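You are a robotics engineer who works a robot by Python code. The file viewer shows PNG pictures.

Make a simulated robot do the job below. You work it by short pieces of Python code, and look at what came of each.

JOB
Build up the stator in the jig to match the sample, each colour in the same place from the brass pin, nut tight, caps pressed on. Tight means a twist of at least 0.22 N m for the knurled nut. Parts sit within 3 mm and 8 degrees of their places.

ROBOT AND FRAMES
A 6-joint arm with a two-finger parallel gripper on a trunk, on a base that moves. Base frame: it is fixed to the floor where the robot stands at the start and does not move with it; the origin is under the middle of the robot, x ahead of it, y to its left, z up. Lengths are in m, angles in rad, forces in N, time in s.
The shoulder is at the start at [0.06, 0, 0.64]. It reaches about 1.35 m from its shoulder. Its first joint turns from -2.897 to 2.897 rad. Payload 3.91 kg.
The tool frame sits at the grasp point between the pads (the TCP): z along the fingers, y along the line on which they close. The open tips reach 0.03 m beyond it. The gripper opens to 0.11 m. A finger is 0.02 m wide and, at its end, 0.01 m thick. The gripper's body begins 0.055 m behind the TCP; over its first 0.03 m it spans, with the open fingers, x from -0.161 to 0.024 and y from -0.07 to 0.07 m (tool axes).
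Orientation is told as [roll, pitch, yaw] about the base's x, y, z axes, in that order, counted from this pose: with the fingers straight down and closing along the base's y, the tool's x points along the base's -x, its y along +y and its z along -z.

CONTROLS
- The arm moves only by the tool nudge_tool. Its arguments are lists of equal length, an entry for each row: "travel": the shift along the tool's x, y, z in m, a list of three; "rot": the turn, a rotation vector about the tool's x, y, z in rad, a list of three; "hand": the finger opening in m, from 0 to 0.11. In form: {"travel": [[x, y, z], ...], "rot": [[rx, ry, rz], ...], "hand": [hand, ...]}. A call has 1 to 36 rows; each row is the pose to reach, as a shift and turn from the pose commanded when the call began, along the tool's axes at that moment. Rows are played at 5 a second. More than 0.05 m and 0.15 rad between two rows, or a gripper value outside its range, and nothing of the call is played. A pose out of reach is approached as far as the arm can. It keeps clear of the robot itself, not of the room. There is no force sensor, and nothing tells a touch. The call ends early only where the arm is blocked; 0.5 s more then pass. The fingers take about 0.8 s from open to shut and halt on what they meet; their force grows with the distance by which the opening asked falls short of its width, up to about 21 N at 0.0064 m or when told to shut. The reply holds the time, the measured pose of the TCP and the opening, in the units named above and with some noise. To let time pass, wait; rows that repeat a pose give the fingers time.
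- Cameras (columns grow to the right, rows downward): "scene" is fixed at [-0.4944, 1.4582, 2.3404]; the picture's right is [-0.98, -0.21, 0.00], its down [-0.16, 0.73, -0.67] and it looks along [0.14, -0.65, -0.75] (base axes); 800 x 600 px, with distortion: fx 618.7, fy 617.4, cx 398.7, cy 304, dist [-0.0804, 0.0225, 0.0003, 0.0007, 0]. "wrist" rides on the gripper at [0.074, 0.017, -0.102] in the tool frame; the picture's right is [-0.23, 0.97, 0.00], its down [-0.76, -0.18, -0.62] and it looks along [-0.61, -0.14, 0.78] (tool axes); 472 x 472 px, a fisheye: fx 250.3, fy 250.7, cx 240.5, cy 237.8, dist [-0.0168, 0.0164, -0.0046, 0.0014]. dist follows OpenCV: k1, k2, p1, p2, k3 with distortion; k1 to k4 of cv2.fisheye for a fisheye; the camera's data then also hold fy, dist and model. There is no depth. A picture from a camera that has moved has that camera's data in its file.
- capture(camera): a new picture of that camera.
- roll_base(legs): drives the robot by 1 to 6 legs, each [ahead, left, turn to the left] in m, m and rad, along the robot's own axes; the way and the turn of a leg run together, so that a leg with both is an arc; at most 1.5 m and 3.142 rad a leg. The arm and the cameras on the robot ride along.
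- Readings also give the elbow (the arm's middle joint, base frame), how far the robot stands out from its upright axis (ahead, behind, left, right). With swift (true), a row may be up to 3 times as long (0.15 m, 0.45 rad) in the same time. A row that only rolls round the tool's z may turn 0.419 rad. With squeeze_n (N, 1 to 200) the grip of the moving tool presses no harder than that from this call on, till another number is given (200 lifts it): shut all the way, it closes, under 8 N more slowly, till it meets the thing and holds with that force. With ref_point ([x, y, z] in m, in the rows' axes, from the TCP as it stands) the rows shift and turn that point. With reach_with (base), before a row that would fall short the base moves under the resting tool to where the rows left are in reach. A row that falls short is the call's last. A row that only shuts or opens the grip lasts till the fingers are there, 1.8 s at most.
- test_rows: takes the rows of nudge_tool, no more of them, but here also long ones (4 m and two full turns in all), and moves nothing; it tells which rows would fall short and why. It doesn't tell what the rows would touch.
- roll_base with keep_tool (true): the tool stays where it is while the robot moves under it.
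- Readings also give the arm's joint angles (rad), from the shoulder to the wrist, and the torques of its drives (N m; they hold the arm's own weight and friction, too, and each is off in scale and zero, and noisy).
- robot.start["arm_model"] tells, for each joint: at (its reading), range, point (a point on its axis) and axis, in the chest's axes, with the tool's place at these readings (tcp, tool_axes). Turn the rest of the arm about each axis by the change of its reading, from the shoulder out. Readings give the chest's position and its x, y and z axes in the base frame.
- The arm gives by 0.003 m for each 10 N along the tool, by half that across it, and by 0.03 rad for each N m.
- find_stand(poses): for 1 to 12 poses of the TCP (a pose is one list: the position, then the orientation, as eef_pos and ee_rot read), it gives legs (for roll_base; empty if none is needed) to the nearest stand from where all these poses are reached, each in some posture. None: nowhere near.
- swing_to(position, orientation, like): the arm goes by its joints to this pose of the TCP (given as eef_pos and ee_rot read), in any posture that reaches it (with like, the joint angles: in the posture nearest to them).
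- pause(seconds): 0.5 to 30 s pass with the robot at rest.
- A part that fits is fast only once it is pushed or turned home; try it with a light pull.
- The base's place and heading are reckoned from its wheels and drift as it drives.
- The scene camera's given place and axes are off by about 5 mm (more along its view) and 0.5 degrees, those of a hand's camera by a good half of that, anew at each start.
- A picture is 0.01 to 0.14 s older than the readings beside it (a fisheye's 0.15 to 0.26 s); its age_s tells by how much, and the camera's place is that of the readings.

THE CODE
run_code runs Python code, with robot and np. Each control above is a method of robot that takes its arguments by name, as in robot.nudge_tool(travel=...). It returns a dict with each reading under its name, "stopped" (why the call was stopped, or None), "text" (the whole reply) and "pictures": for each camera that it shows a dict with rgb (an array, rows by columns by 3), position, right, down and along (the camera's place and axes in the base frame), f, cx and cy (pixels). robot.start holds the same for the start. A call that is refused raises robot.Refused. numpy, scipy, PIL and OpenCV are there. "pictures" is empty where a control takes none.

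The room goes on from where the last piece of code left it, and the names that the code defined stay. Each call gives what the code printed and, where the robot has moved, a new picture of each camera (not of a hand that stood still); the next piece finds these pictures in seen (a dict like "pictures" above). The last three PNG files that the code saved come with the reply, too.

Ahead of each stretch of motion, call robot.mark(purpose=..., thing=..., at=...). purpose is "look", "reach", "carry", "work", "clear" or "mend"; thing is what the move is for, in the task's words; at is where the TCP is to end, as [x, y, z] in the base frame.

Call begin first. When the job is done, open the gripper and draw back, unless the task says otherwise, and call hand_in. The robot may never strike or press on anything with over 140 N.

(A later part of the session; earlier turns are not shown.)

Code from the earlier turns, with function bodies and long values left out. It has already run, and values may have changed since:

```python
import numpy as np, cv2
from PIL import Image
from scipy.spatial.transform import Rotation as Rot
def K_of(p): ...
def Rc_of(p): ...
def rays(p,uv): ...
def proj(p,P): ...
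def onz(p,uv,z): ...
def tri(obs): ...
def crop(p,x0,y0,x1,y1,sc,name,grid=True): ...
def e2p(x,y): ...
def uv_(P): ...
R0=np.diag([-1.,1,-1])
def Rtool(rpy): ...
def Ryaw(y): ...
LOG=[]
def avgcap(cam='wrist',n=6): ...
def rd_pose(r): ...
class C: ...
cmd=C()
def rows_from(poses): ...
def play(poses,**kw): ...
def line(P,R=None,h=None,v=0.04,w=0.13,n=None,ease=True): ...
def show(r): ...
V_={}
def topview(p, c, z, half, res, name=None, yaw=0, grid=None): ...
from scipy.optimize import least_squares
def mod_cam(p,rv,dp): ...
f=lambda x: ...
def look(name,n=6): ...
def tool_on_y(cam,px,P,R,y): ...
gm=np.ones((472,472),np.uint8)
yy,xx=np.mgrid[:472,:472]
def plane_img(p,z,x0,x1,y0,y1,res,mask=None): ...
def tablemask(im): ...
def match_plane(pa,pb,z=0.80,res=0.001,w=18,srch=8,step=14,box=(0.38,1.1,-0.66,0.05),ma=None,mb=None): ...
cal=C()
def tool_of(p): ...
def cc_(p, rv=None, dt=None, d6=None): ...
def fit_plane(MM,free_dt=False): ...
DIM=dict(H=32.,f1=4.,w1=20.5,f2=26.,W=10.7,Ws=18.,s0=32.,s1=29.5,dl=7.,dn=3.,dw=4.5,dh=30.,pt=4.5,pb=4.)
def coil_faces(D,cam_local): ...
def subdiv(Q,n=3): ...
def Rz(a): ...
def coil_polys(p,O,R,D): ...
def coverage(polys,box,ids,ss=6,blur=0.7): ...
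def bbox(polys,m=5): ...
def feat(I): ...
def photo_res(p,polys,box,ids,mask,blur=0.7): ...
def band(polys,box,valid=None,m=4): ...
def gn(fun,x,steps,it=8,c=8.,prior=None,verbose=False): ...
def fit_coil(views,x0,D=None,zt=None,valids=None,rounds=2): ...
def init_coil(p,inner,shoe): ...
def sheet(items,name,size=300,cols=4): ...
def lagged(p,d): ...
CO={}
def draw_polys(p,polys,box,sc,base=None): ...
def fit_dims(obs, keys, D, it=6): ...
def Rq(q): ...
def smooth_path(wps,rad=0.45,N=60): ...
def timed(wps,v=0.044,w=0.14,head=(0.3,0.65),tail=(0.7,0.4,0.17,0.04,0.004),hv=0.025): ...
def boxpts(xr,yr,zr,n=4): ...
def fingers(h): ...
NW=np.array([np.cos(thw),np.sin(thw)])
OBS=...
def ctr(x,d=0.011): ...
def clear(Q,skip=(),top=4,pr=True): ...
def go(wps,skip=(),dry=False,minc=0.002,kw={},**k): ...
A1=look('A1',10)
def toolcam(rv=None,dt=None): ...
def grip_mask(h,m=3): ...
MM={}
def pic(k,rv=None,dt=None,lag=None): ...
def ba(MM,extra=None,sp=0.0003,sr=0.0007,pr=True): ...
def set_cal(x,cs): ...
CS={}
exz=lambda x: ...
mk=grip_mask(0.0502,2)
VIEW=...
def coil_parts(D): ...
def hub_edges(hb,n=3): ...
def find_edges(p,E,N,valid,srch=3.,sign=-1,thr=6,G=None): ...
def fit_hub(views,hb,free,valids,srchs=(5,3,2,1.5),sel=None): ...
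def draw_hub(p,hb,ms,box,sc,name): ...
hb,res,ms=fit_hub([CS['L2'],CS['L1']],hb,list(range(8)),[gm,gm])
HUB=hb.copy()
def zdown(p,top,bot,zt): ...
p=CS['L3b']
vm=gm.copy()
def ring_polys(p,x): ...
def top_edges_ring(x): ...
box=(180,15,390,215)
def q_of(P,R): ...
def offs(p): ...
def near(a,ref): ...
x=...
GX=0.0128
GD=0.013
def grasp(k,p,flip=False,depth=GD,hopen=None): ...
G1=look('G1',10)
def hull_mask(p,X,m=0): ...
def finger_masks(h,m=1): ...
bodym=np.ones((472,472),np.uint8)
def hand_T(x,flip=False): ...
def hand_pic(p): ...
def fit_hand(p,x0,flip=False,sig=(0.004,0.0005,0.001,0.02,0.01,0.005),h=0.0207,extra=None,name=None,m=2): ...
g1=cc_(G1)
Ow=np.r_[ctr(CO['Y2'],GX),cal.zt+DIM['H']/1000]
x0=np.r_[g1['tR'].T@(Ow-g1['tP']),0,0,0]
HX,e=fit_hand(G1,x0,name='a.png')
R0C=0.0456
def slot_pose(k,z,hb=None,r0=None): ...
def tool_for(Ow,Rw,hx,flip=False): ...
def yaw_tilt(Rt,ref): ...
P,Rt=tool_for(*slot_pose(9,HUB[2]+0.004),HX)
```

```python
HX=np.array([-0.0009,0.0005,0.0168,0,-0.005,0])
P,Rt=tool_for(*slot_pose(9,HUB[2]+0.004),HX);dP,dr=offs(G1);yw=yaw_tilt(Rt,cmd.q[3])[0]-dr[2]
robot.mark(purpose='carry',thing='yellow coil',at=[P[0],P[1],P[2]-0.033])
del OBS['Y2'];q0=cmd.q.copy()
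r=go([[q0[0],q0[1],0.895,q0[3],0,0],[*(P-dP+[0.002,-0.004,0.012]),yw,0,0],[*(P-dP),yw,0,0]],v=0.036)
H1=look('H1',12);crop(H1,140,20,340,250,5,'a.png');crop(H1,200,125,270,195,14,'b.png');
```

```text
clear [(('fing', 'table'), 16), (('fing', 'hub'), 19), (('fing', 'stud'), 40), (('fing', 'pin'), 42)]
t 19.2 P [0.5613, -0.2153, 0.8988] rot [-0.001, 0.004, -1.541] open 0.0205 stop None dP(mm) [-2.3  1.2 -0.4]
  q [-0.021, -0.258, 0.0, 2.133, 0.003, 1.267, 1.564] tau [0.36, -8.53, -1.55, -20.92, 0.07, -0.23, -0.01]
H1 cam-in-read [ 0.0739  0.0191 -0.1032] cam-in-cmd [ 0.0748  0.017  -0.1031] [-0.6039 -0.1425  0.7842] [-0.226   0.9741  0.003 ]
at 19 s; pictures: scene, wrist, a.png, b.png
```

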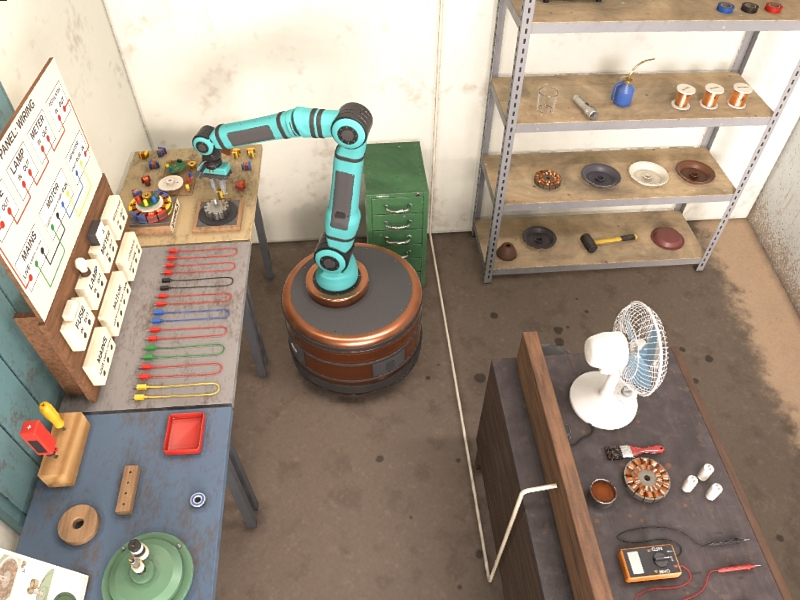

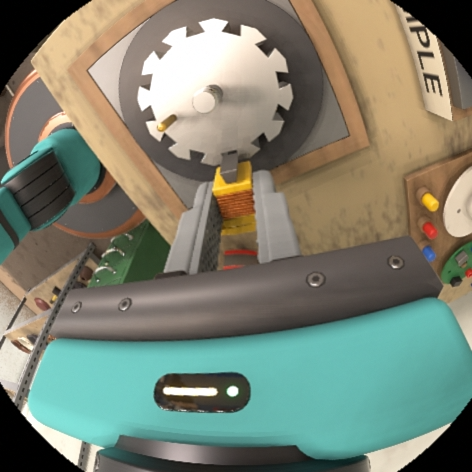

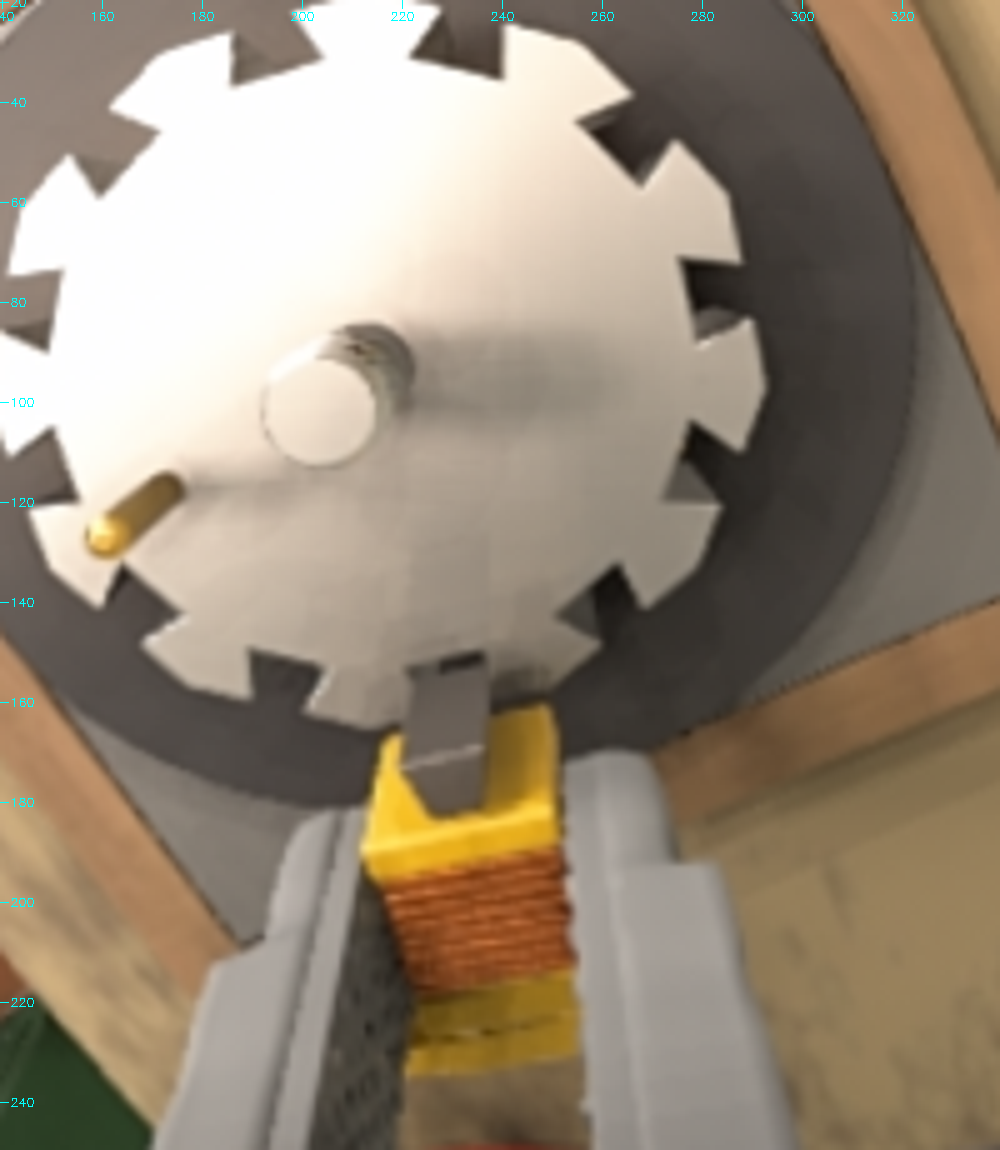

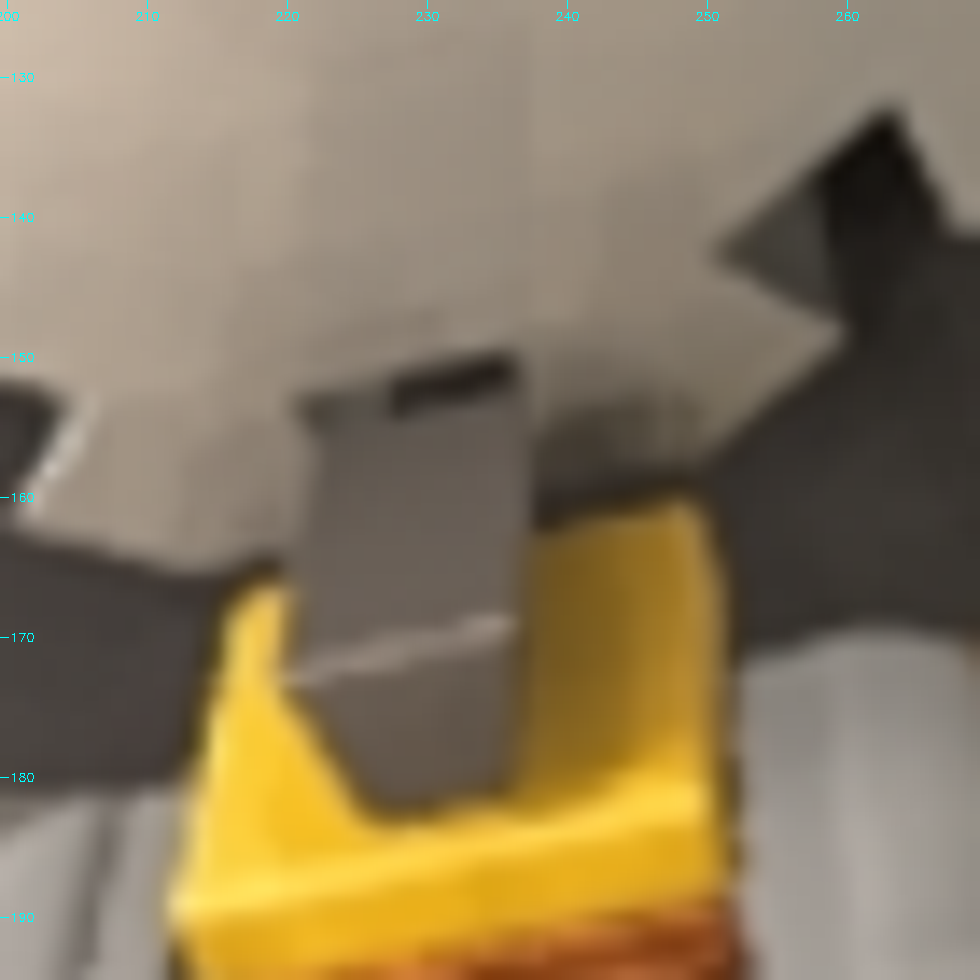

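```python
MASK={'L1':gm,'L2':gm,'L3b':gm,'A1':grip_mask(0.0502,3)}
def held_mask(hx,flip=False,h=0.0207):
    O,R=hand_T(hx,flip);m=hull_mask(toolcam(),O+boxpts((-8,33),(-11,11),(0,30))@R.T/1000,3)|hull_mask(toolcam(),O+boxpts((25,33),(-18,18),(0,30))@R.T/1000,3);return grip_mask(h,3)&(1-m)
MASK['G1']=MASK['H1']=held_mask(HX)
def getc(k): return CS[k] if k in CS else cc_(V_[k])
def add_matches(a,bs,**kw):
    for b in bs:
        m=match_plane(getc(a),getc(b),z=cal.zt,w=kw.get('w',12),step=8,srch=5,ma=MASK[a],mb=MASK[b])
        if len(m)>=4: MM[a,b]=m
        print(a,b,len(m),np.median(m[:,6:8],0) if len(m) else '')
add_matches('G1',['A1','L1','L2']);add_matches('H1',['A1','G1','L1','L2'])
def stud_mask(p):
    m=np.zeros((472,472),np.uint8);a=np.linspace(0,6.3,12)
    for c,r_,zt in((HUB[:2],0.0065,0.889),(HUB[:2]+0.029*np.array([np.cos(HUB[3]+np.radians(195)),np.sin(HUB[3]+np.radians(195))]),0.0028,0.878)):
        m|=hull_mask(p,np.vstack([np.c_[c[0]+r_*np.cos(a),c[1]+r_*np.sin(a),np.full(12,z)] for z in(HUB[2],zt)]),2)
    return 1-m
HE={}
def add_hub(k,extra=None):
    p=getc(k);v=MASK[k]&stud_mask(p)
    if extra is not None:v=v&extra
    hb,res,ms=fit_hub([p],HUB,[0,1],[v],srchs=(3,1.5));HE[k]=ms[0];print(k,'hub shift mm',(hb-HUB)[:2]*1000,len(res),np.median(np.abs(res)).round(3));return hb
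for k in('L1','L2','A1','H1'): add_hub(k)
def ba2(sp=0.0002,sr=0.0005,pr=True,dz=(0.0025,0.0002)):
    names=sorted({k for ab in MM for k in ab}|set(HE));lagn=[k for k in names if 'lag' in V_[k]];n0=15+len(lagn)
    def cams(x):
        out={}
        for i,k in enumerate(names):
            q=cc_(V_[k],x[:3],x[3:6],x[n0+6*i:][:6])
            if k in lagn:q['position']=q['position']-V_[k]['lag']*x[15+lagn.index(k)]
            out[k]=q
        return out
    sub={ab:m[np.linspace(0,len(m)-1,min(len(m),50)).astype(int)] for ab,m in MM.items() if len(m)}
    def f(x):
        cs=cams(x);out=[]
        for (a,b),m in sub.items():
            A,B=cs[a],cs[b];Pa=onz(A,m[:,:2],x[6]);Pb=onz(B,m[:,2:4],x[6])
            sg=np.hypot(np.linalg.norm(Pa-A['position'],axis=1),np.linalg.norm(Pb-B['position'],axis=1))/250*0.15
            out.append(((Pa-Pb)[:,:2]/sg[:,None]).ravel()*min(1,np.sqrt(25/len(m))))
        E,_,_=hub_edges(x[7:15])
        for k,(u,n,ok,b) in HE.items(): out.append(((proj(cs[k],E[ok])-u[ok])*n[ok]).sum(1)/0.15*min(1,np.sqrt(50/ok.sum())))
        d=x[n0:].reshape(-1,6);sc=np.array([10 if k in lagn else 1 for k in names])[:,None]
        return np.r_[np.concatenate(out),x[:3]/0.006,x[3:6]/0.004,(x[5]-dz[0])/dz[1],(x[15:n0]-0.004)/0.003,(d[:,:3]/sp/sc).ravel(),(d[:,3:]/sr/sc).ravel()]
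    x0=np.r_[cal.rv,cal.dt,cal.zt,HUB,[0.003]*len(lagn),np.zeros(6*len(names))]
    o=least_squares(f,x0,loss='soft_l1',x_scale=0.001,max_nfev=25);x=o.x;sd=np.sqrt(np.diag(np.linalg.inv(o.jac.T@o.jac)));cs=cams(x)
    print('rv',x[:3],sd[:3],'\ndt',x[3:6],sd[3:6],'\nzt',x[6],sd[6],'\nhub',np.round(x[7:15]*1000,2),np.round(sd[7:15]*1000,2))
    if pr:
        for i,k in enumerate(names): print(k,np.round(x[n0+6*i:][:6]*1000,2))
    return x,cs
xb,cs=ba2();set_cal(xb,cs);HUB=xb[7:15].copy()
```

```text
G1 A1 110 [1.2475 0.3342]
G1 L1 81 [1.2658 0.4349]
G1 L2 70 [1.2883 0.3362]
H1 A1 30 [ 1.0403 -0.8155]
H1 G1 20 [-0.0137 -1.38  ]
H1 L1 11 [ 0.3829 -0.7559]
H1 L2 23 [ 0.5704 -0.261 ]
L1 hub shift mm [-0.1609  0.0033] 157 0.086
L2 hub shift mm [ 0.0596 -0.0036] 180 0.122
A1 hub shift mm [-0.6652 -0.0501] 35 0.067
H1 hub shift mm [-0.1617 -0.6177] 156 0.386
rv [ 0.002  -0.0068  0.0041] [0.0009 0.0009 0.0024] 
dt [-0.0058  0.0012  0.0025] [0.0004 0.0003 0.0002] 
zt 0.7987864492375315 0.0004950172767812116 
hub [ 560.44 -158.01  850.38   29.79   38.06   45.06    3.3     5.37] [0.28 0.38 0.4  2.43 0.1  0.11 0.05 0.05]
A1 [-0.99 -0.15 -0.1  -0.29 -0.07 -0.09]
G1 [ 0.35  0.31 -0.17  0.28  1.96  4.15]
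H1 [ 0.03 -0.05  1.12  0.11 -1.19 -0.55]
L1 [ 0.07  1.2  -0.79 -0.59 -5.42  0.34]
L2 [ 0.33  0.76  0.79 -3.7  -3.92  1.47]
L3b [-0.01 -0.01  0.02 -0.03  0.02 -0.08]
at 19 s; pictures: none, as the robot has not moved
```

```python
def rest(name,n=12):
    r=robot.pause(seconds=0.5);LOG.append(r);return look(name,n)
H1b=rest('H1b');show(LOG[-1]);MASK['H1b']=MASK['H1']
print(H1b['position']-H1['position'],Rot.from_matrix(Rc_of(H1b)@Rc_of(H1).T).as_rotvec())
for k in('H1','H1b'):
    p=cc_(V_[k]);hb,res,ms=fit_hub([p],HUB,[0,1,2,3],[MASK[k]&stud_mask(p)],srchs=(3,1.5));print(k,(hb-HUB)[:4]*1000,np.median(np.abs(res)))
```

```text
H1b cam-in-read [ 0.0738  0.0191 -0.1033] cam-in-cmd [ 0.0748  0.0168 -0.103 ] [-0.604  -0.1423  0.7842] [-0.2261  0.9741  0.0026]
t 19.7 P [0.5611, -0.2152, 0.8986] rot [-0.001, 0.004, -1.541] open 0.0205 stop None dP(mm) [-2.5  1.3 -0.6]
  q [-0.021, -0.26, 0.0, 2.133, 0.003, 1.267, 1.564] tau [0.37, -8.5, -1.73, -20.93, 0.09, -0.16, -0.14]
[-0.0002  0.     -0.0001] [-0.0001 -0.0004 -0.0001]
H1 [-0.1343  0.0521 -1.1233 -0.6523] 0.10707843561446512
H1b [ 0.2063 -0.5213  0.1857 -0.2469] 0.1382758845116912
at 20 s; pictures: scene, wrist
```

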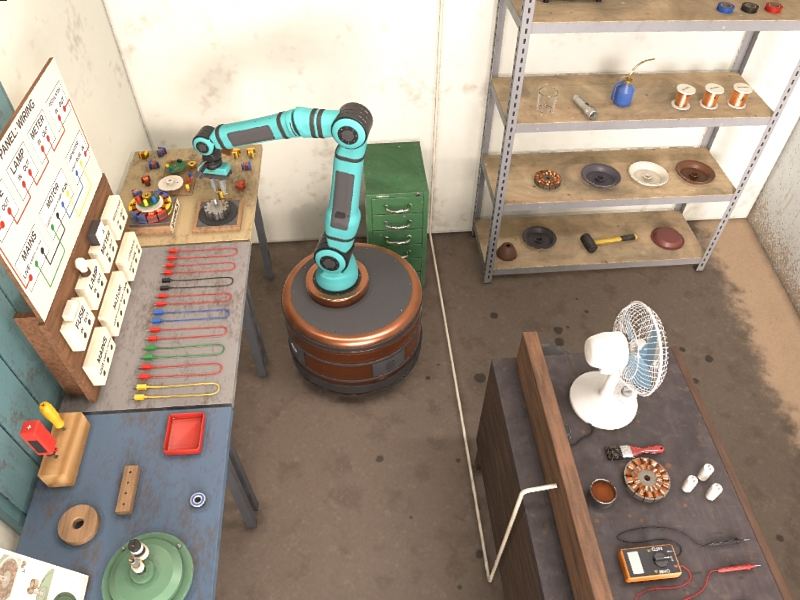

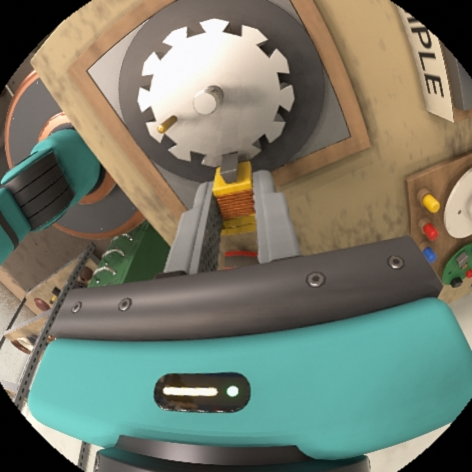

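```python
V_['A1']['lag']=np.array([0,0,-0.1]);V_['H1']['lag']=np.array([0,0.1,-0.3])
for ab in [ab for ab in MM if 'H1' in ab]: del MM[ab]
del HE['H1'];add_matches('H1b',['A1','G1','L1','L2']);add_hub('H1b')
xb,cs=ba2();set_cal(xb,cs);HUB=xb[7:15].copy()
p=CS['H1b']
print(fit_hand(H1b,HX,name='a.png'))
hx,e=fit_hand(H1b,HX,sig=(0.004,0.001,0.0001,0.002,0.003,0.002));print(hx,e)
g1=CS['G1'];print('height in hand from G1',(g1['tP'][2]-(cal.zt+DIM['H']/1000)))
b=(205,135,265,200);a=crop(p,*b,16,'b.png');O,R=hand_T(hx);a=draw_polys(p,coil_polys(toolcam(),O,R,DIM),b,16,base=a)
for u in proj(p,hub_edges(HUB,9)[0]): cv2.circle(a,tuple(np.round((u-b[:2]+.5)*16-.5).astype(int)),2,(255,0,0),-1)
Image.fromarray(a).save('b.png')
def in_slot(p,hx,k,flip=False,hb=None):
    hb=HUB if hb is None else hb;O,R=hand_T(hx,flip);Ow=p['tP']+p['tR']@O;Rw=p['tR']@R;Rs=Rz(hb[3]+k*np.pi/6)
    return Rs.T@(Ow-hb[:3])*1000,Rot.from_matrix(Rs.T@Rw).as_rotvec()
print(in_slot(p,hx,9))
```

```text
H1b A1 26 [-0.098   0.7882]
H1b G1 20 [-0.1446  0.8344]
H1b L1 11 [-0.1554  0.7563]
H1b L2 24 [-0.233   0.7083]
H1b hub shift mm [ 0.1886 -0.5232] 154 0.135
rv [ 0.0032 -0.0049  0.004 ] [0.0016 0.0009 0.0019] 
dt [-0.0059  0.0013  0.0025] [0.0003 0.0004 0.0002] 
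zt 0.799336582387437 0.0003757804649854724 
hub [ 560.71 -158.33  850.8    29.3    38.     44.96    3.28    5.35] [0.3  0.29 0.32 1.66 0.07 0.08 0.05 0.05]
A1 [-1.28 -0.36 -0.44 -2.32 -0.53 -1.28]
G1 [ 0.03 -0.    0.    0.1   1.34  2.85]
H1b [-0.03 -0.   -0.01  0.07 -1.81 -0.81]
L1 [ 0.19  1.06 -1.01  1.85 -6.37 -0.49]
L2 [ 0.8   0.65  0.78 -1.48 -4.75  0.53]
L3b [-0.01 -0.01  0.02 -0.02  0.01 -0.08]
(array([-0.0008,  0.0001,  0.0182, -0.0054,  0.0009,  0.0024]), np.float64(4.82138126903362))
[-0.      0.0004  0.0168 -0.0008 -0.0043  0.0007] 4.8774639075075275
height in hand from G1 0.01539811421886672
(array([44.6308,  0.6316,  2.5999]), array([-0.0009,  0.0026,  0.0038]))
at 20 s; pictures: a.png, b.png
```

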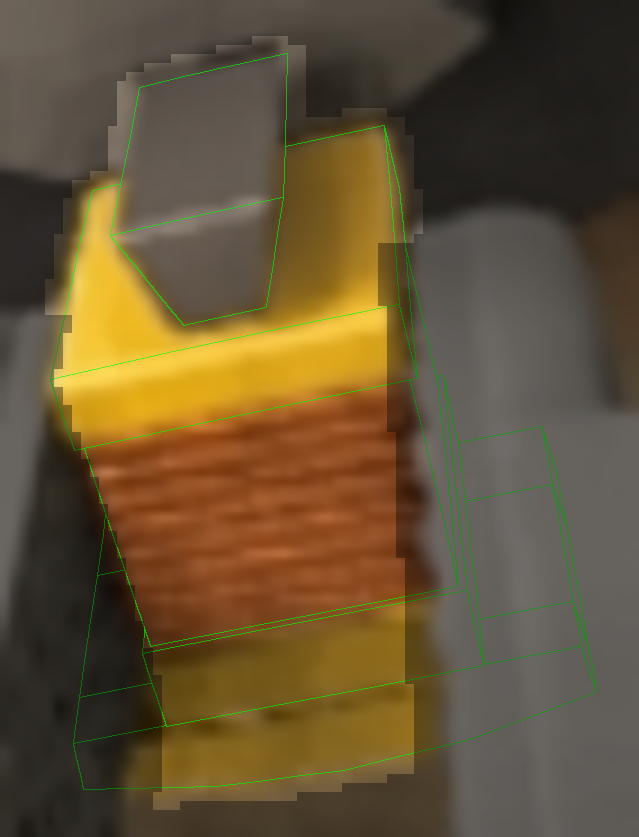

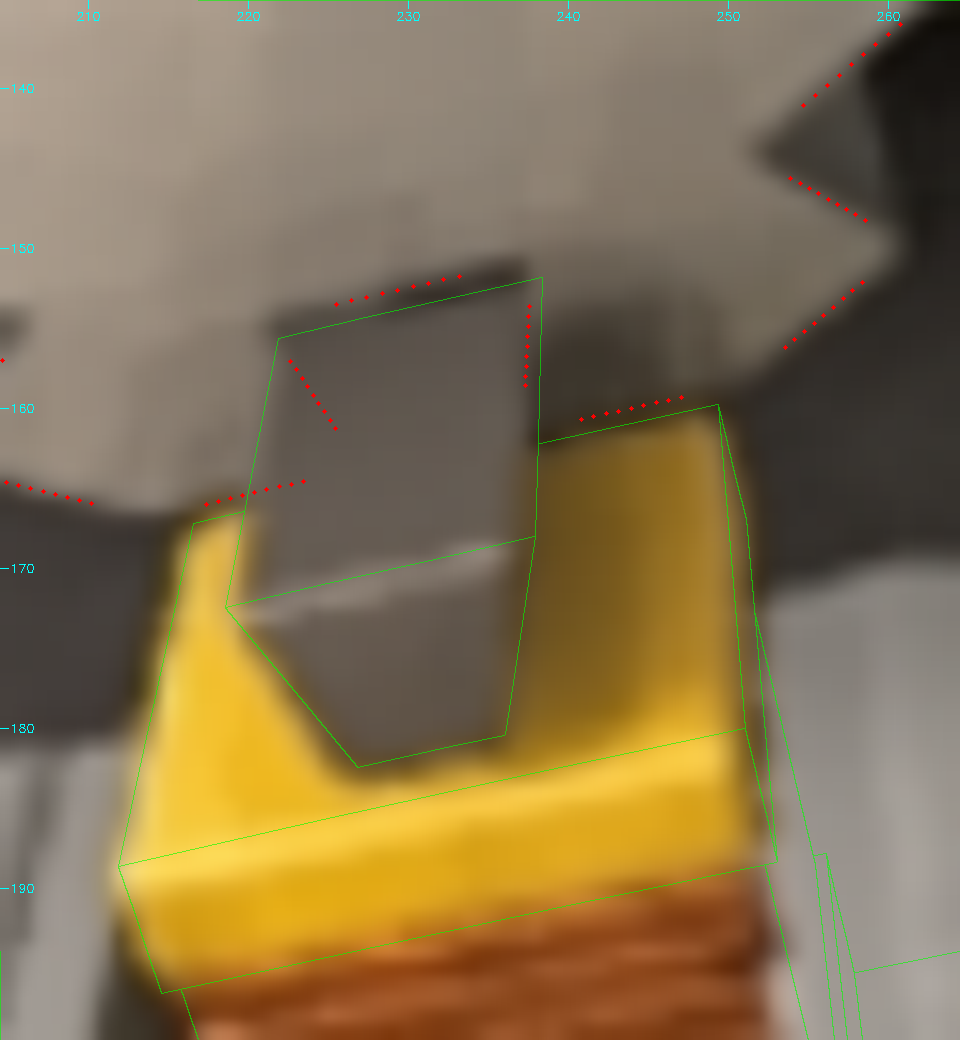

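```python
def rows(Qs,**kw):
    Qs=np.array(Qs);r=play([(q[:3],Rq(q),q[5]) for q in Qs],**kw);cmd.q=Qs[-1].copy();show(r);return r
def dq(x=0,y=0,z=0,yaw=0,tilt=0): return np.array([x,y,z,yaw,tilt,0.])
Rs=Rz(HUB[3]+9*np.pi/6);d=Rs@np.array([0.0009,-0.0006,0]);q1=cmd.q+dq(*d)
robot.mark(purpose='carry',thing='yellow coil',at=[q1[0],q1[1],0.867])
r=rows([q1+dq(z=-z) for z in(0.0006,0.0018,0.0036,0.0052)])
I1=rest('I1');MASK['I1']=MASK['H1b'];p=cc_(I1);hb,res,ms=fit_hub([p],HUB,[0,1,2,3],[MASK['I1']&stud_mask(p)],srchs=(3,1.5));print((hb-HUB)[:4]*1000,np.median(np.abs(res)))
hx2,e=fit_hand(I1,hx,sig=(0.004,0.001,0.0001,0.02,0.003,0.002));print(hx2,e,in_slot(p,hx2,9,hb=hb),offs(I1),offs(H1b))
crop(I1,195,125,275,205,12,'b.png');
```

```text
t 20.7 P [0.562, -0.2153, 0.8948] rot [0.001, 0.004, -1.541] open 0.0205 stop None dP(mm) [-1.   2.1  0.8]
  q [-0.021, -0.258, 0.0, 2.14, 0.003, 1.26, 1.562] tau [-0.74, -6.47, -1.52, -20.29, 0.14, -0.08, -0.18]
I1 cam-in-read [ 0.0733  0.017  -0.1037] cam-in-cmd [ 0.0747  0.0159 -0.105 ] [-0.6032 -0.1413  0.785 ] [-0.2273  0.9738  0.0006]
[-1.1677 -0.4674  0.1314 -1.05  ] 0.11031176286652727
[-0.      0.0004  0.0169 -0.0024 -0.0035  0.0012] 4.93480148732883 (array([45.0686,  0.6096, -0.8786]), array([-0.0009,  0.0018,  0.0036])) (array([-0.0015,  0.0007,  0.0023]), array([ 0.0042, -0.0002, -0.0011])) (array([-0.0009,  0.0007,  0.0004]), array([0.0033, 0.0021, 0.0002]))
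at 21 s; pictures: scene, wrist, b.png
```

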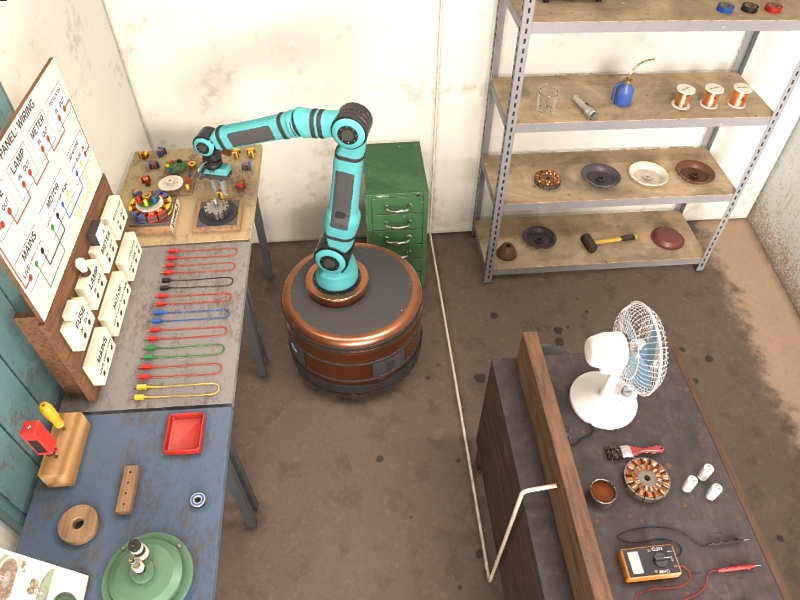

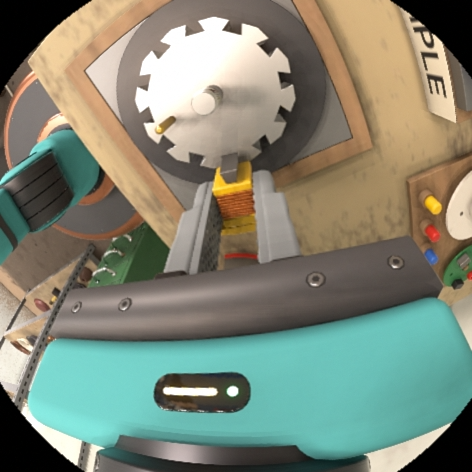

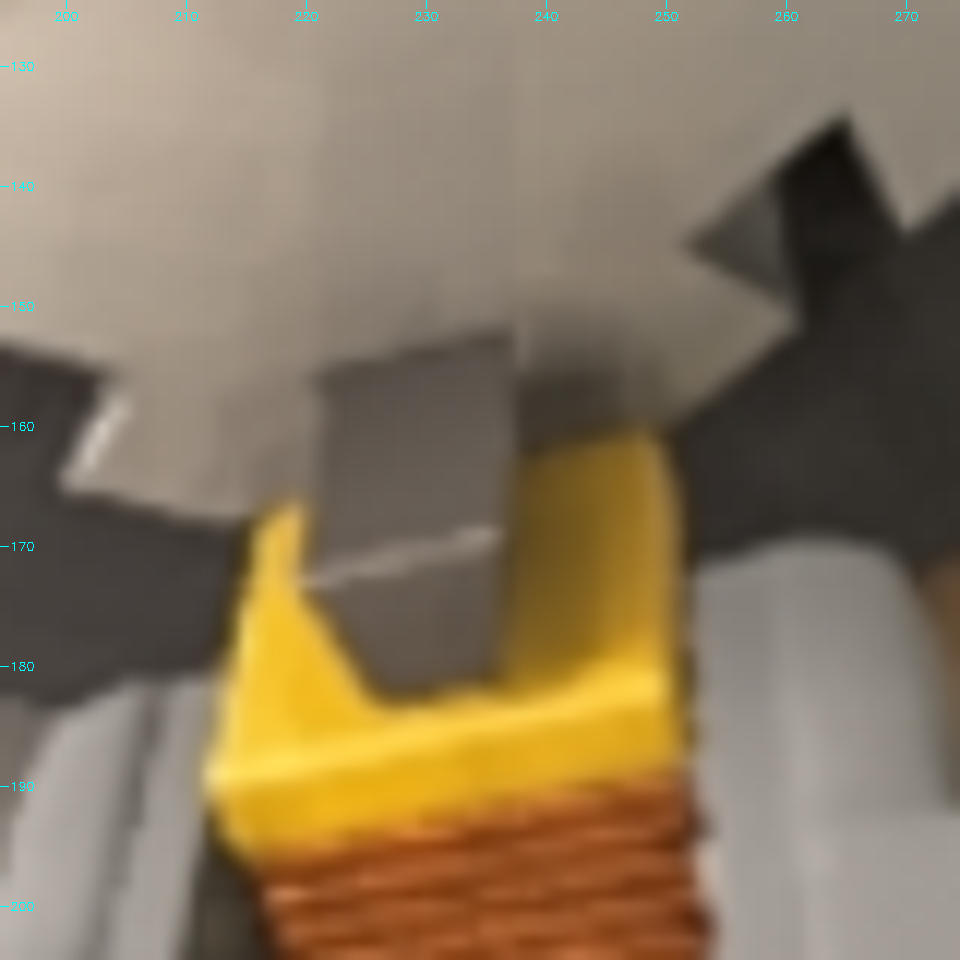

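```python
def meas(name,k,hx0,flip=False,extra=None,n=12,pause=True,sig=(0.004,0.001,0.0001,0.02,0.003,0.002),img=True):
    P_=rest(name,n) if pause else look(name,n);MASK[name]=held_mask(hx0,flip);p=cc_(P_);v=MASK[name]&stud_mask(p)
    if extra is not None: v=v&extra(p)
    hb,res,ms=fit_hub([p],HUB,[0,1],[v],srchs=(4,2.5));hb,res,ms=fit_hub([p],hb,[0,1,2,3],[v],srchs=(2.5,1.5))
    hx_,e=fit_hand(P_,hx0,flip,sig=sig);pos,rot=in_slot(p,hx_,k,flip,hb)
    # true tool position against the commanded one, taken from the hub
    dev=(p['tP']-(hb-HUB)[:3]-P_['cP'])*1000
    print(name,'hub',np.round((hb-HUB)[:4]*1000,2),len(res),np.median(np.abs(res)).round(2),'hand',np.round(hx_*1000,1),round(e,1),'\n   SLOT r,t,z',np.round(pos,2),'rot',np.round(rot*1000,1),'dev',np.round(dev,2))
    if img: crop(P_,195,125,275,205,10,'b.png')
    P_['hb'],P_['hx'],P_['pos'],P_['dev']=hb,hx_,pos,dev;return pos,rot,hx_,dev
d=Rs@np.array([0.0006,-0.0009,0])
r=rows([cmd.q+dq(*(d*t)) for t in(0.5,1.)])
pos,rot,hx3,dev=meas('I2',9,hx)
```

```text
t 21.9 P [0.5613, -0.2157, 0.8959] rot [0.001, 0.006, -1.541] open 0.0205 stop None dP(mm) [-0.8  2.4  1.9]
  q [-0.019, -0.26, 0.0, 2.14, 0.005, 1.258, 1.56] tau [0.13, -6.71, -1.53, -19.06, -0.04, 0.05, -0.33]
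I2 cam-in-read [ 0.0731  0.0183 -0.102 ] cam-in-cmd [ 0.0747  0.017  -0.1044] [-0.6031 -0.1414  0.785 ] [-0.2258  0.9742  0.0019]
I2 hub [-0.02 -0.7  -0.47  1.29] 158 0.11 hand [-0.   0.4 16.9 -1.6 -3.6  1.2] 5.0 
   SLOT r,t,z [45.36 -0.56 -0.87] rot [-2.3  3.   2.9] dev [-0.47  1.45  2.14]
at 22 s; pictures: scene, wrist, b.png
```

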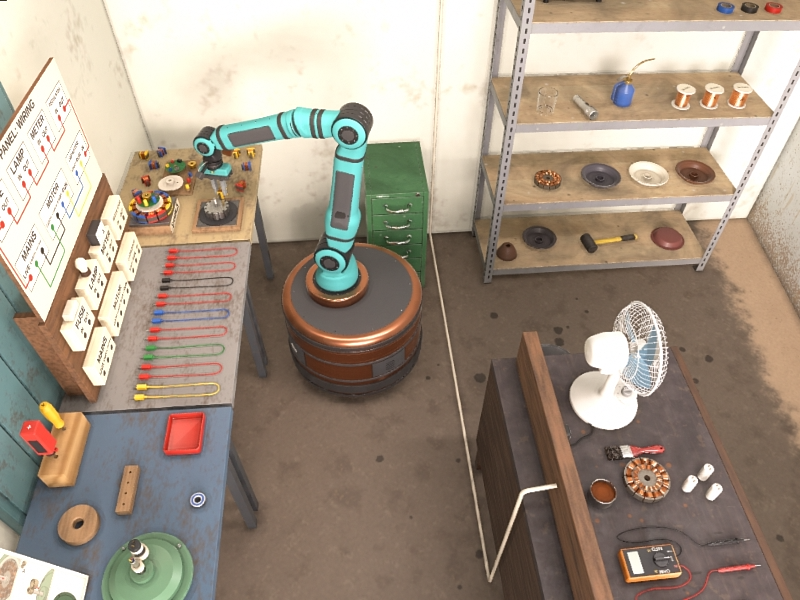

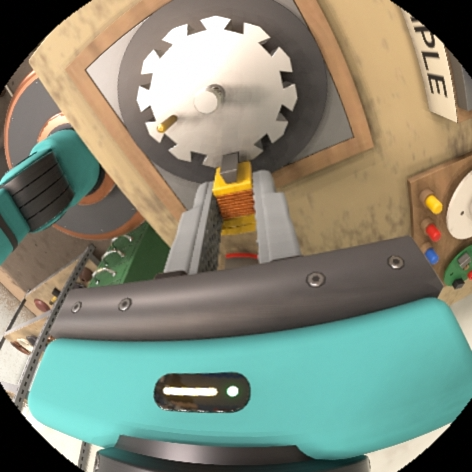

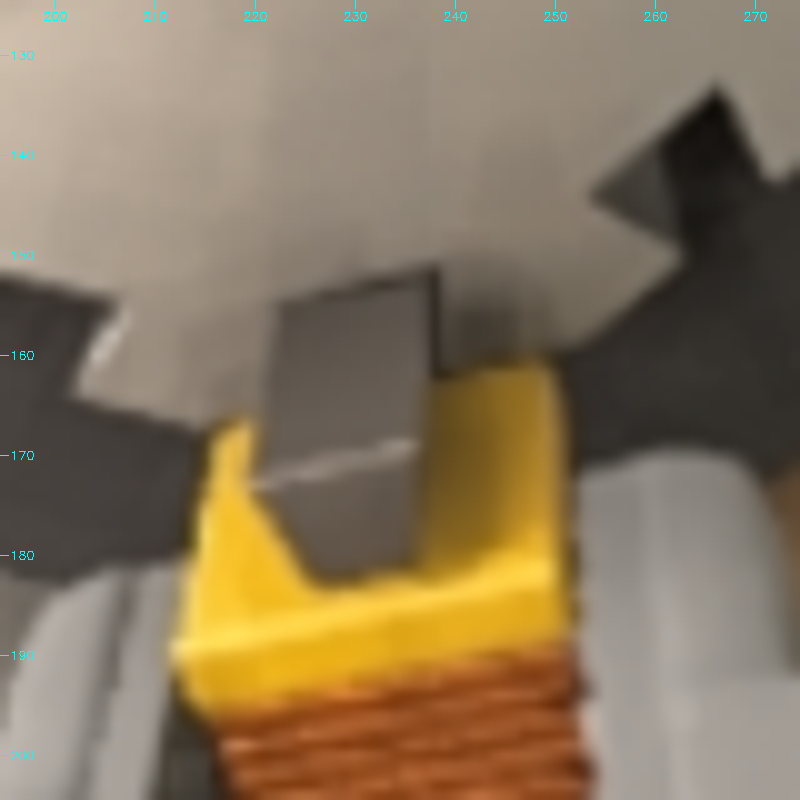

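```python
hx=hx.copy();hx[2]=0.0160
for nm in('H1b','I1','I2'):
    p=cc_(V_[nm]);hb,res,ms=fit_hub([p],HUB,[0,1,2,3],[MASK['I1']&stud_mask(p)],srchs=(3,1.5));h_,e=fit_hand(V_[nm],hx,sig=(0.004,0.001,0.00005,0.003,0.003,0.002));print(nm,h_*1000,in_slot(p,h_,9,hb=hb))
d=Rs@np.array([0.0007,0.0005,0])
r=rows([cmd.q+dq(*(d*t)) for t in(0.5,1.)])
pos,rot,hx3,dev=meas('I3',9,hx)
```

```text
H1b [ 0.3462  0.5447 16.0019 -2.5253 -4.0226  1.4034] (array([44.3217,  0.7557,  3.3833]), array([-0.0034,  0.0009,  0.0039]))
I1 [ 0.3909  0.561  16.0186 -2.0623 -3.4541  1.1147] (array([44.639 ,  0.7498,  0.0057]), array([-0.0008,  0.0022,  0.0036]))
I2 [ 0.386   0.5675 16.0199 -1.8646 -3.3351  1.3343] (array([44.9503, -0.4209,  0.0081]), array([-0.0023,  0.0027,  0.0026]))
t 23.0 P [0.5626, -0.2155, 0.8943] rot [-0.001, 0.004, -1.541] open 0.0205 stop None dP(mm) [-0.   3.3  0.3]
  q [-0.017, -0.26, 0.0, 2.143, 0.003, 1.258, 1.559] tau [0.47, -7.72, -1.44, -20.83, -0.04, -0.31, -0.07]
I3 cam-in-read [ 0.0716  0.0166 -0.1024] cam-in-cmd [ 0.0744  0.0168 -0.1032] [-0.6037 -0.1432  0.7843] [-0.2283  0.9736  0.002 ]
I3 hub [ 0.23 -0.59 -0.06 -1.96] 157 0.12 hand [  0.4   0.5  16.  -12.6  -3.2   1.6] 5.0 
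   SLOT r,t,z [46.45 -0.55 -1.68] rot [-3.  -9.2  3.2] dev [-1.15  0.94  0.63]
at 24 s; pictures: scene, wrist, b.png
```

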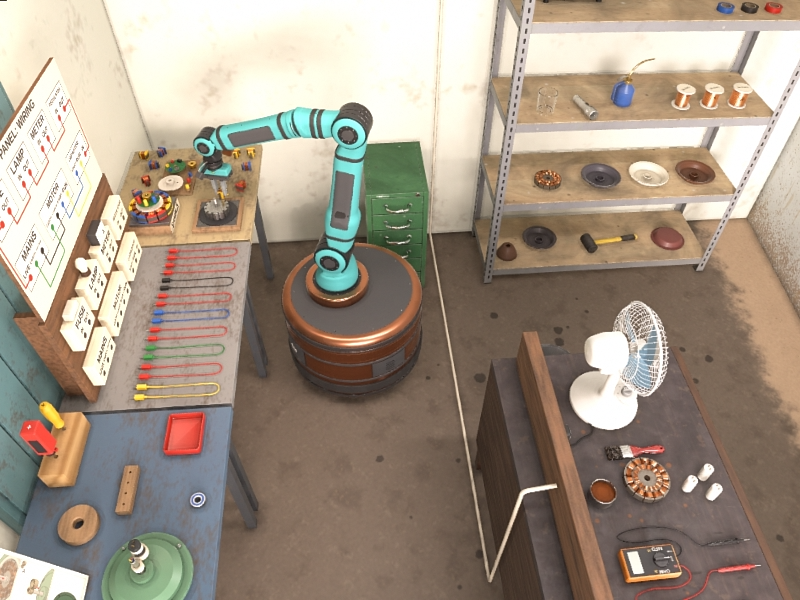

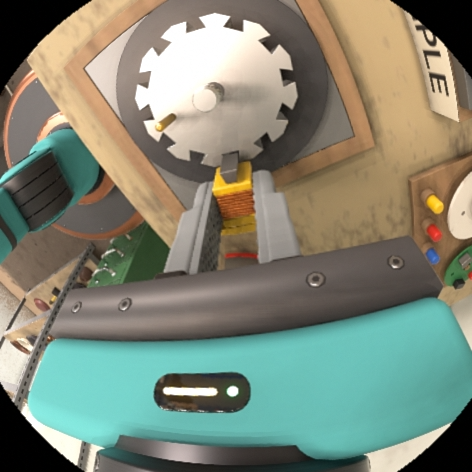

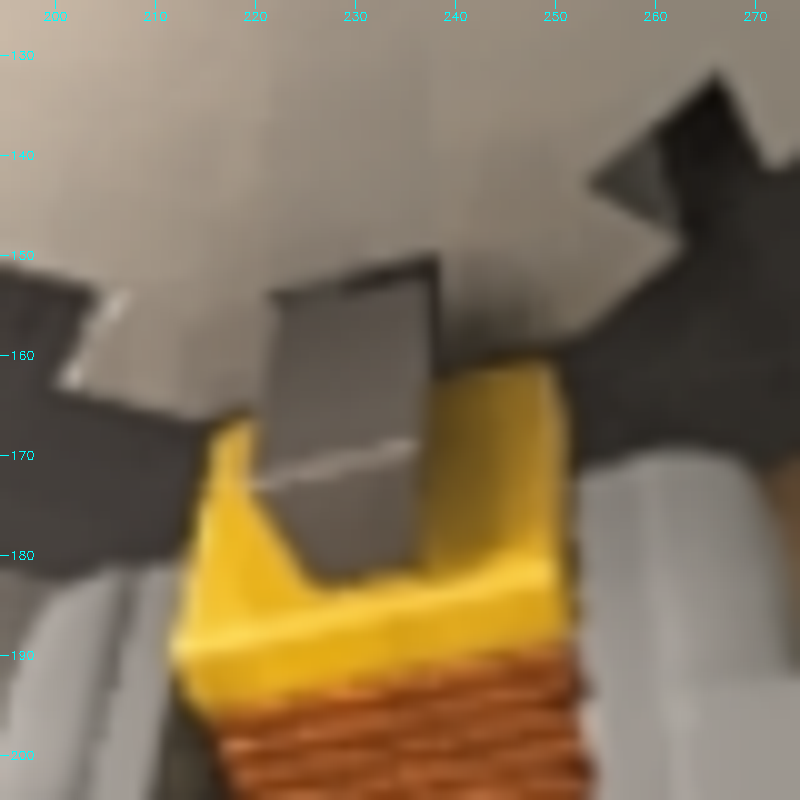

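```python
d=Rs@np.array([-0.0003,0.0002,0]);q1=cmd.q+dq(*d)
r=rows([q1+dq(z=-z) for z in(0.003,0.009,0.016,0.022,0.026,0.0285,0.030)])
pos,rot,hx3,dev=meas('I4',9,hx);crop(V_['I4'],150,90,330,270,5,'a.png');
```

```text
t 25.1 P [0.5611, -0.2159, 0.8651] rot [-0.001, 0.004, -1.541] open 0.0205 stop None dP(mm) [-1.7  2.6  1.1]
  q [-0.017, -0.246, 0.0, 2.185, 0.003, 1.201, 1.56] tau [0.17, -7.0, -1.78, -19.19, -0.02, -0.23, -0.12]
I4 cam-in-read [ 0.0733  0.0177 -0.1042] cam-in-cmd [ 0.0755  0.0159 -0.1056] [-0.6047 -0.1401  0.784 ] [-0.225   0.9743  0.0005]
I4 hub [-0.42  0.22  0.76  1.17] 147 0.14 hand [ 0.8  0.2 16.  -7.1 -4.3  1.1] 4.0 
   SLOT r,t,z [ 45.55  -0.59 -29.98] rot [-1.1 -4.4  4.6] dev [-1.01  1.11  2.24]
at 26 s; pictures: scene, wrist, b.png, a.png
```

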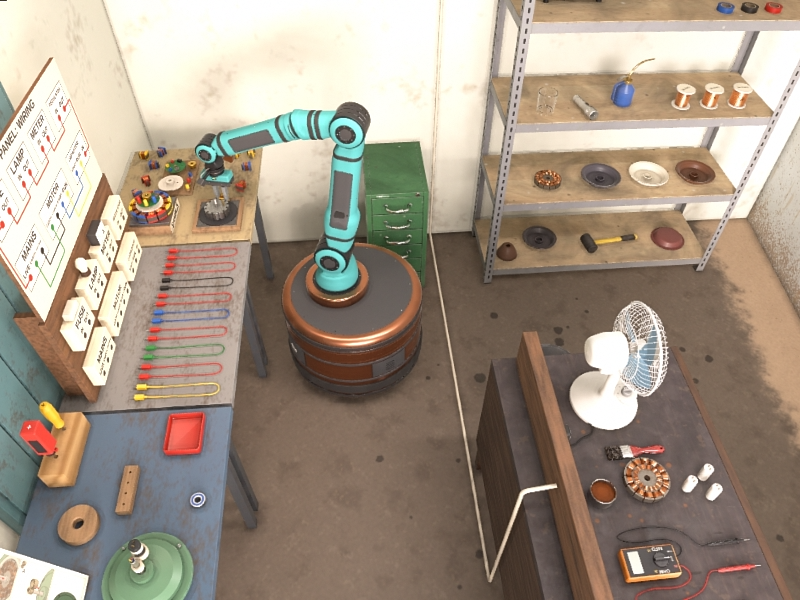

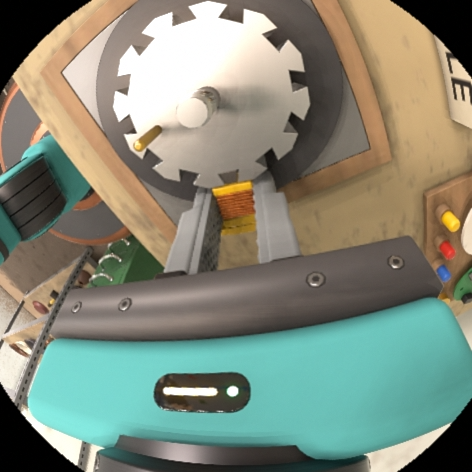

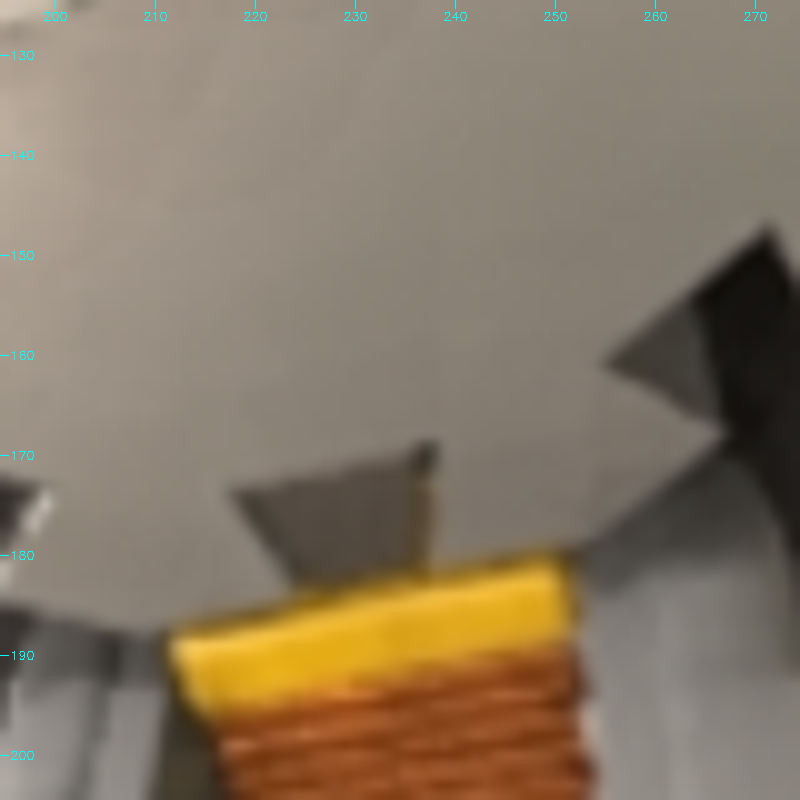

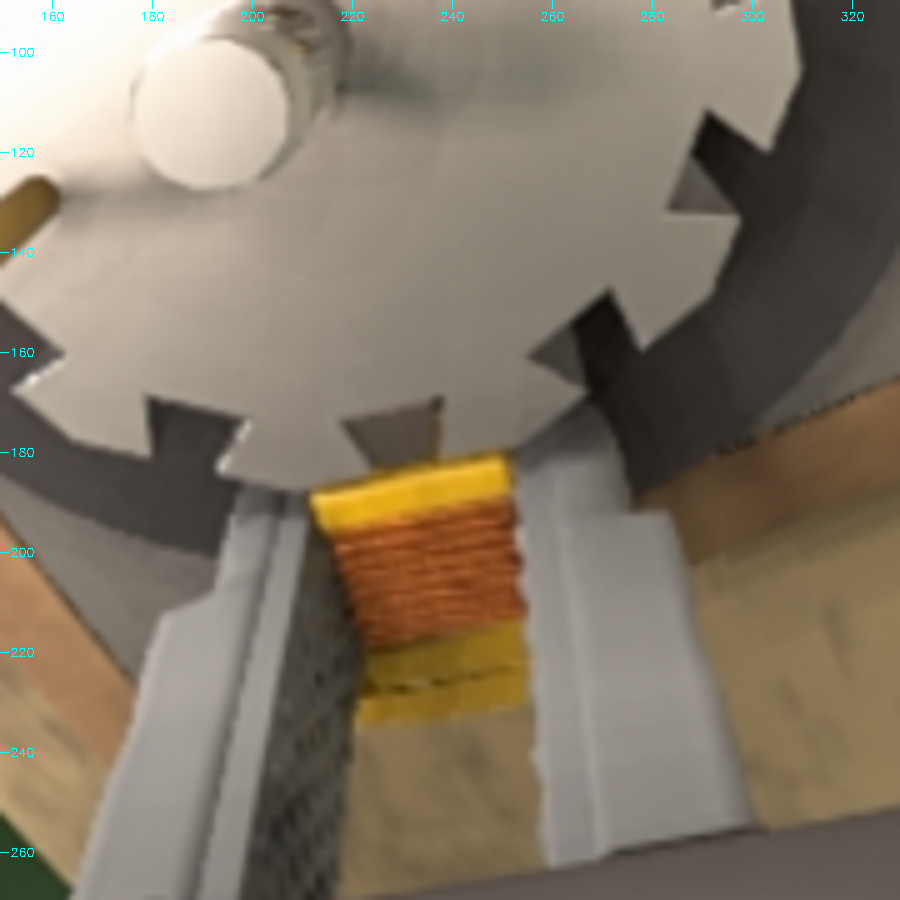

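```python
def hand_masks(q,x,flip,h=0.0207,m=2,D=None):
    D=DIM if D is None else D;fl,fr=finger_masks(h);O,R=hand_T(x,flip)
    body=hull_mask(q,O+boxpts((0,D['f2']),(-D['W'],D['W']),(D['H']-1,D['H']))@R.T/1000,-1)|hull_mask(q,O+boxpts((0,1),(-D['W'],D['W']),(0,D['H']))@R.T/1000,-1)
    v=(bodym>0)&(fr==0)&((fl==0)|(body>0));pl=coil_polys(q,O,R,D);box=bbox(pl);return box,band(pl,box,v.astype(np.uint8),m)
DIM_old=dict(DIM);DIM['H']=30.;keys=[k for k in DIM if k not in('H',)]
qs=[hand_pic(V_[k]) for k in('G1','H1b')];hx0=np.array([0.0004,0.0005,0.0154,0,-0.003,0.001]);bm=[hand_masks(q,hx0,False) for q in qs]
far=[(CS['A1'],fit_coil([CS['A1']],CO['Y2'],valids=[mk])[0],mk)]*2+[(CS['L1'],fit_coil([CS['L1']],CO[k])[0],gm) for k in('R4','B3','Y3')]
fpl=lambda p,q,d:coil_polys(p,np.array([q[0],q[1],cal.zt]),Rz(q[2]),d)
fb=[bbox(fpl(p,q,DIM)) for p,q,v in far];fm=[band(fpl(p,q,DIM),b,v,3) for (p,q,v),b in zip(far,fb)];idss=[{} for i in range(10)];cache={}
def fun(x):
    d=dict(DIM);d.update(zip(keys,x[:len(keys)]));y=x[len(keys):];h=hx0.copy();h[[0,1,4]]=y[:3];O,R=hand_T(h);out=[]
    for i,(q,(b,m)) in enumerate(zip(qs,bm)):
        key=(i,tuple(x[:len(keys)+3]))
        if key not in cache: cache[key]=photo_res(q,coil_polys(q,O,R,d),b,idss[i],m)
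        out.append(cache[key])
    for i,((p,_,v),q) in enumerate(zip(far,y[3:].reshape(-1,3))):
        key=(i+2,tuple(x[:len(keys)]),tuple(q))
        if key not in cache: cache[key]=photo_res(p,fpl(p,q,d),fb[i],idss[i+2],fm[i])
        out.append(cache[key])
    return np.concatenate(out)
x0=np.r_[[DIM[k] for k in keys],hx0[[0,1,4]],np.ravel([q for p,q,v in far])]
x,e=gn(fun,x0,[0.2]*len(keys)+[1.5e-4,1.5e-4,0.01]+[2e-4,2e-4,0.012]*len(far),it=12,prior=lambda x:(x[:len(keys)]-x0[:len(keys)])*3)
DIM.update({k:float(v) for k,v in zip(keys,x)});print({k:round(v,1) for k,v in DIM.items()},x[len(keys):][:3]*1000,e)
hx=hx0.copy();hx[[0,1,4]]=x[len(keys):][:3]
SIG=(0.004,0.001,0.00005,0.003,0.003,0.002)
for nm in('G1','H1b','I1','I2','I3','I4'):
    h_,e=fit_hand(V_[nm],hx,sig=SIG);hf,_=fit_hand(V_[nm],hx,sig=(0.004,0.001,0.01,0.003,0.003,0.002))
    if nm!='G1':
        p=cc_(V_[nm]);hb,res,ms=fit_hub([p],HUB,[0,1,2,3],[MASK['I1']&stud_mask(p)],srchs=(3,1.5));print(nm,np.round(h_*1000,2),'free z',np.round(hf[[0,2]]*1000,2),np.round(in_slot(p,h_,9,hb=hb)[0],2))
    else: print(nm,np.round(h_*1000,2),'free z',np.round(hf[[0,2]]*1000,2))
fit_hand(V_['H1b'],hx,sig=SIG,name='a.png')
for k in CO:
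    if k!='Y2': CO[k],e=fit_coil([CS[VIEW[k]]],CO[k]);OBS[k]=(*ctr(CO[k],0.014),0.025,0.830);print(k,ctr(CO[k],GX),np.degrees(CO[k][2]).round(1),'wall u',(ctr(CO[k],GX)@NW).round(4))
print('table back edge',onz(CS['L3b'],[(55,274),(150,259.5),(250,245.5),(350,226)],cal.zt)[:,:2]@NW)
```

```text
{'H': 30.0, 'f1': 4.5, 'w1': 19.7, 'f2': 26.0, 'W': 10.2, 'Ws': 17.1, 's0': 31.2, 's1': 29.1, 'dl': 6.7, 'dn': 2.5, 'dw': 5.1, 'dh': 26.1, 'pt': 6.4, 'pb': 8.3, 'Wc': 9.9, 'rc': 0.6} [ 0.2043  0.5568 -8.5734] 4.5175848480943825
G1 [ 0.19  0.53 15.4  -2.54 -9.51  0.5 ] free z [-0.54 16.74]
H1b [ 0.28  0.64 15.41 -0.74 -6.81  2.11] free z [-0.18 16.32] [44.34  0.79  3.35]
I1 [ 0.29  0.64 15.4  -0.99 -6.85  2.02] free z [-0.4  16.76] [44.71  0.76 -0.01]
I2 [ 0.29  0.64 15.41 -0.95 -6.75  2.34] free z [-0.22 16.37] [45.02 -0.42 -0.02]
I3 [ 0.22  0.56 15.4  -0.51 -8.04  1.31] free z [-0.52 16.95] [46.33 -0.51 -1.54]
I4 [ 0.95  0.48 15.38 -5.37 -9.46  1.27] free z [ 1.85 13.54] [ 45.31  -0.39 -29.98]
R4 [ 0.5398 -0.3397] 77.2 wall u 0.4194
B3 [ 0.5676 -0.4634] -157.5 wall u 0.4105
Y4 [ 0.5847 -0.5558] -66.3 wall u 0.4004
Y3 [ 0.6476 -0.5396] -77.7 wall u 0.4652
R3 [ 0.7063 -0.4299] 132.8 wall u 0.553
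R2 [ 0.7389 -0.5286] 6.5 wall u 0.5558
B4 [ 0.9344 -0.2067] 155.0 wall u 0.8356
R1 [ 0.9336 -0.2911] -48.9 wall u 0.8106
B2 [ 0.9569 -0.3988] 17.1 wall u 0.8019
B1 [ 0.9702 -0.4884] -93.1 wall u 0.7889
Y1 [ 1.034  -0.4541] -176.5 wall u 0.8599
table back edge [0.9111 0.9141 0.9199 0.9169]
at 26 s; pictures: a.png
```

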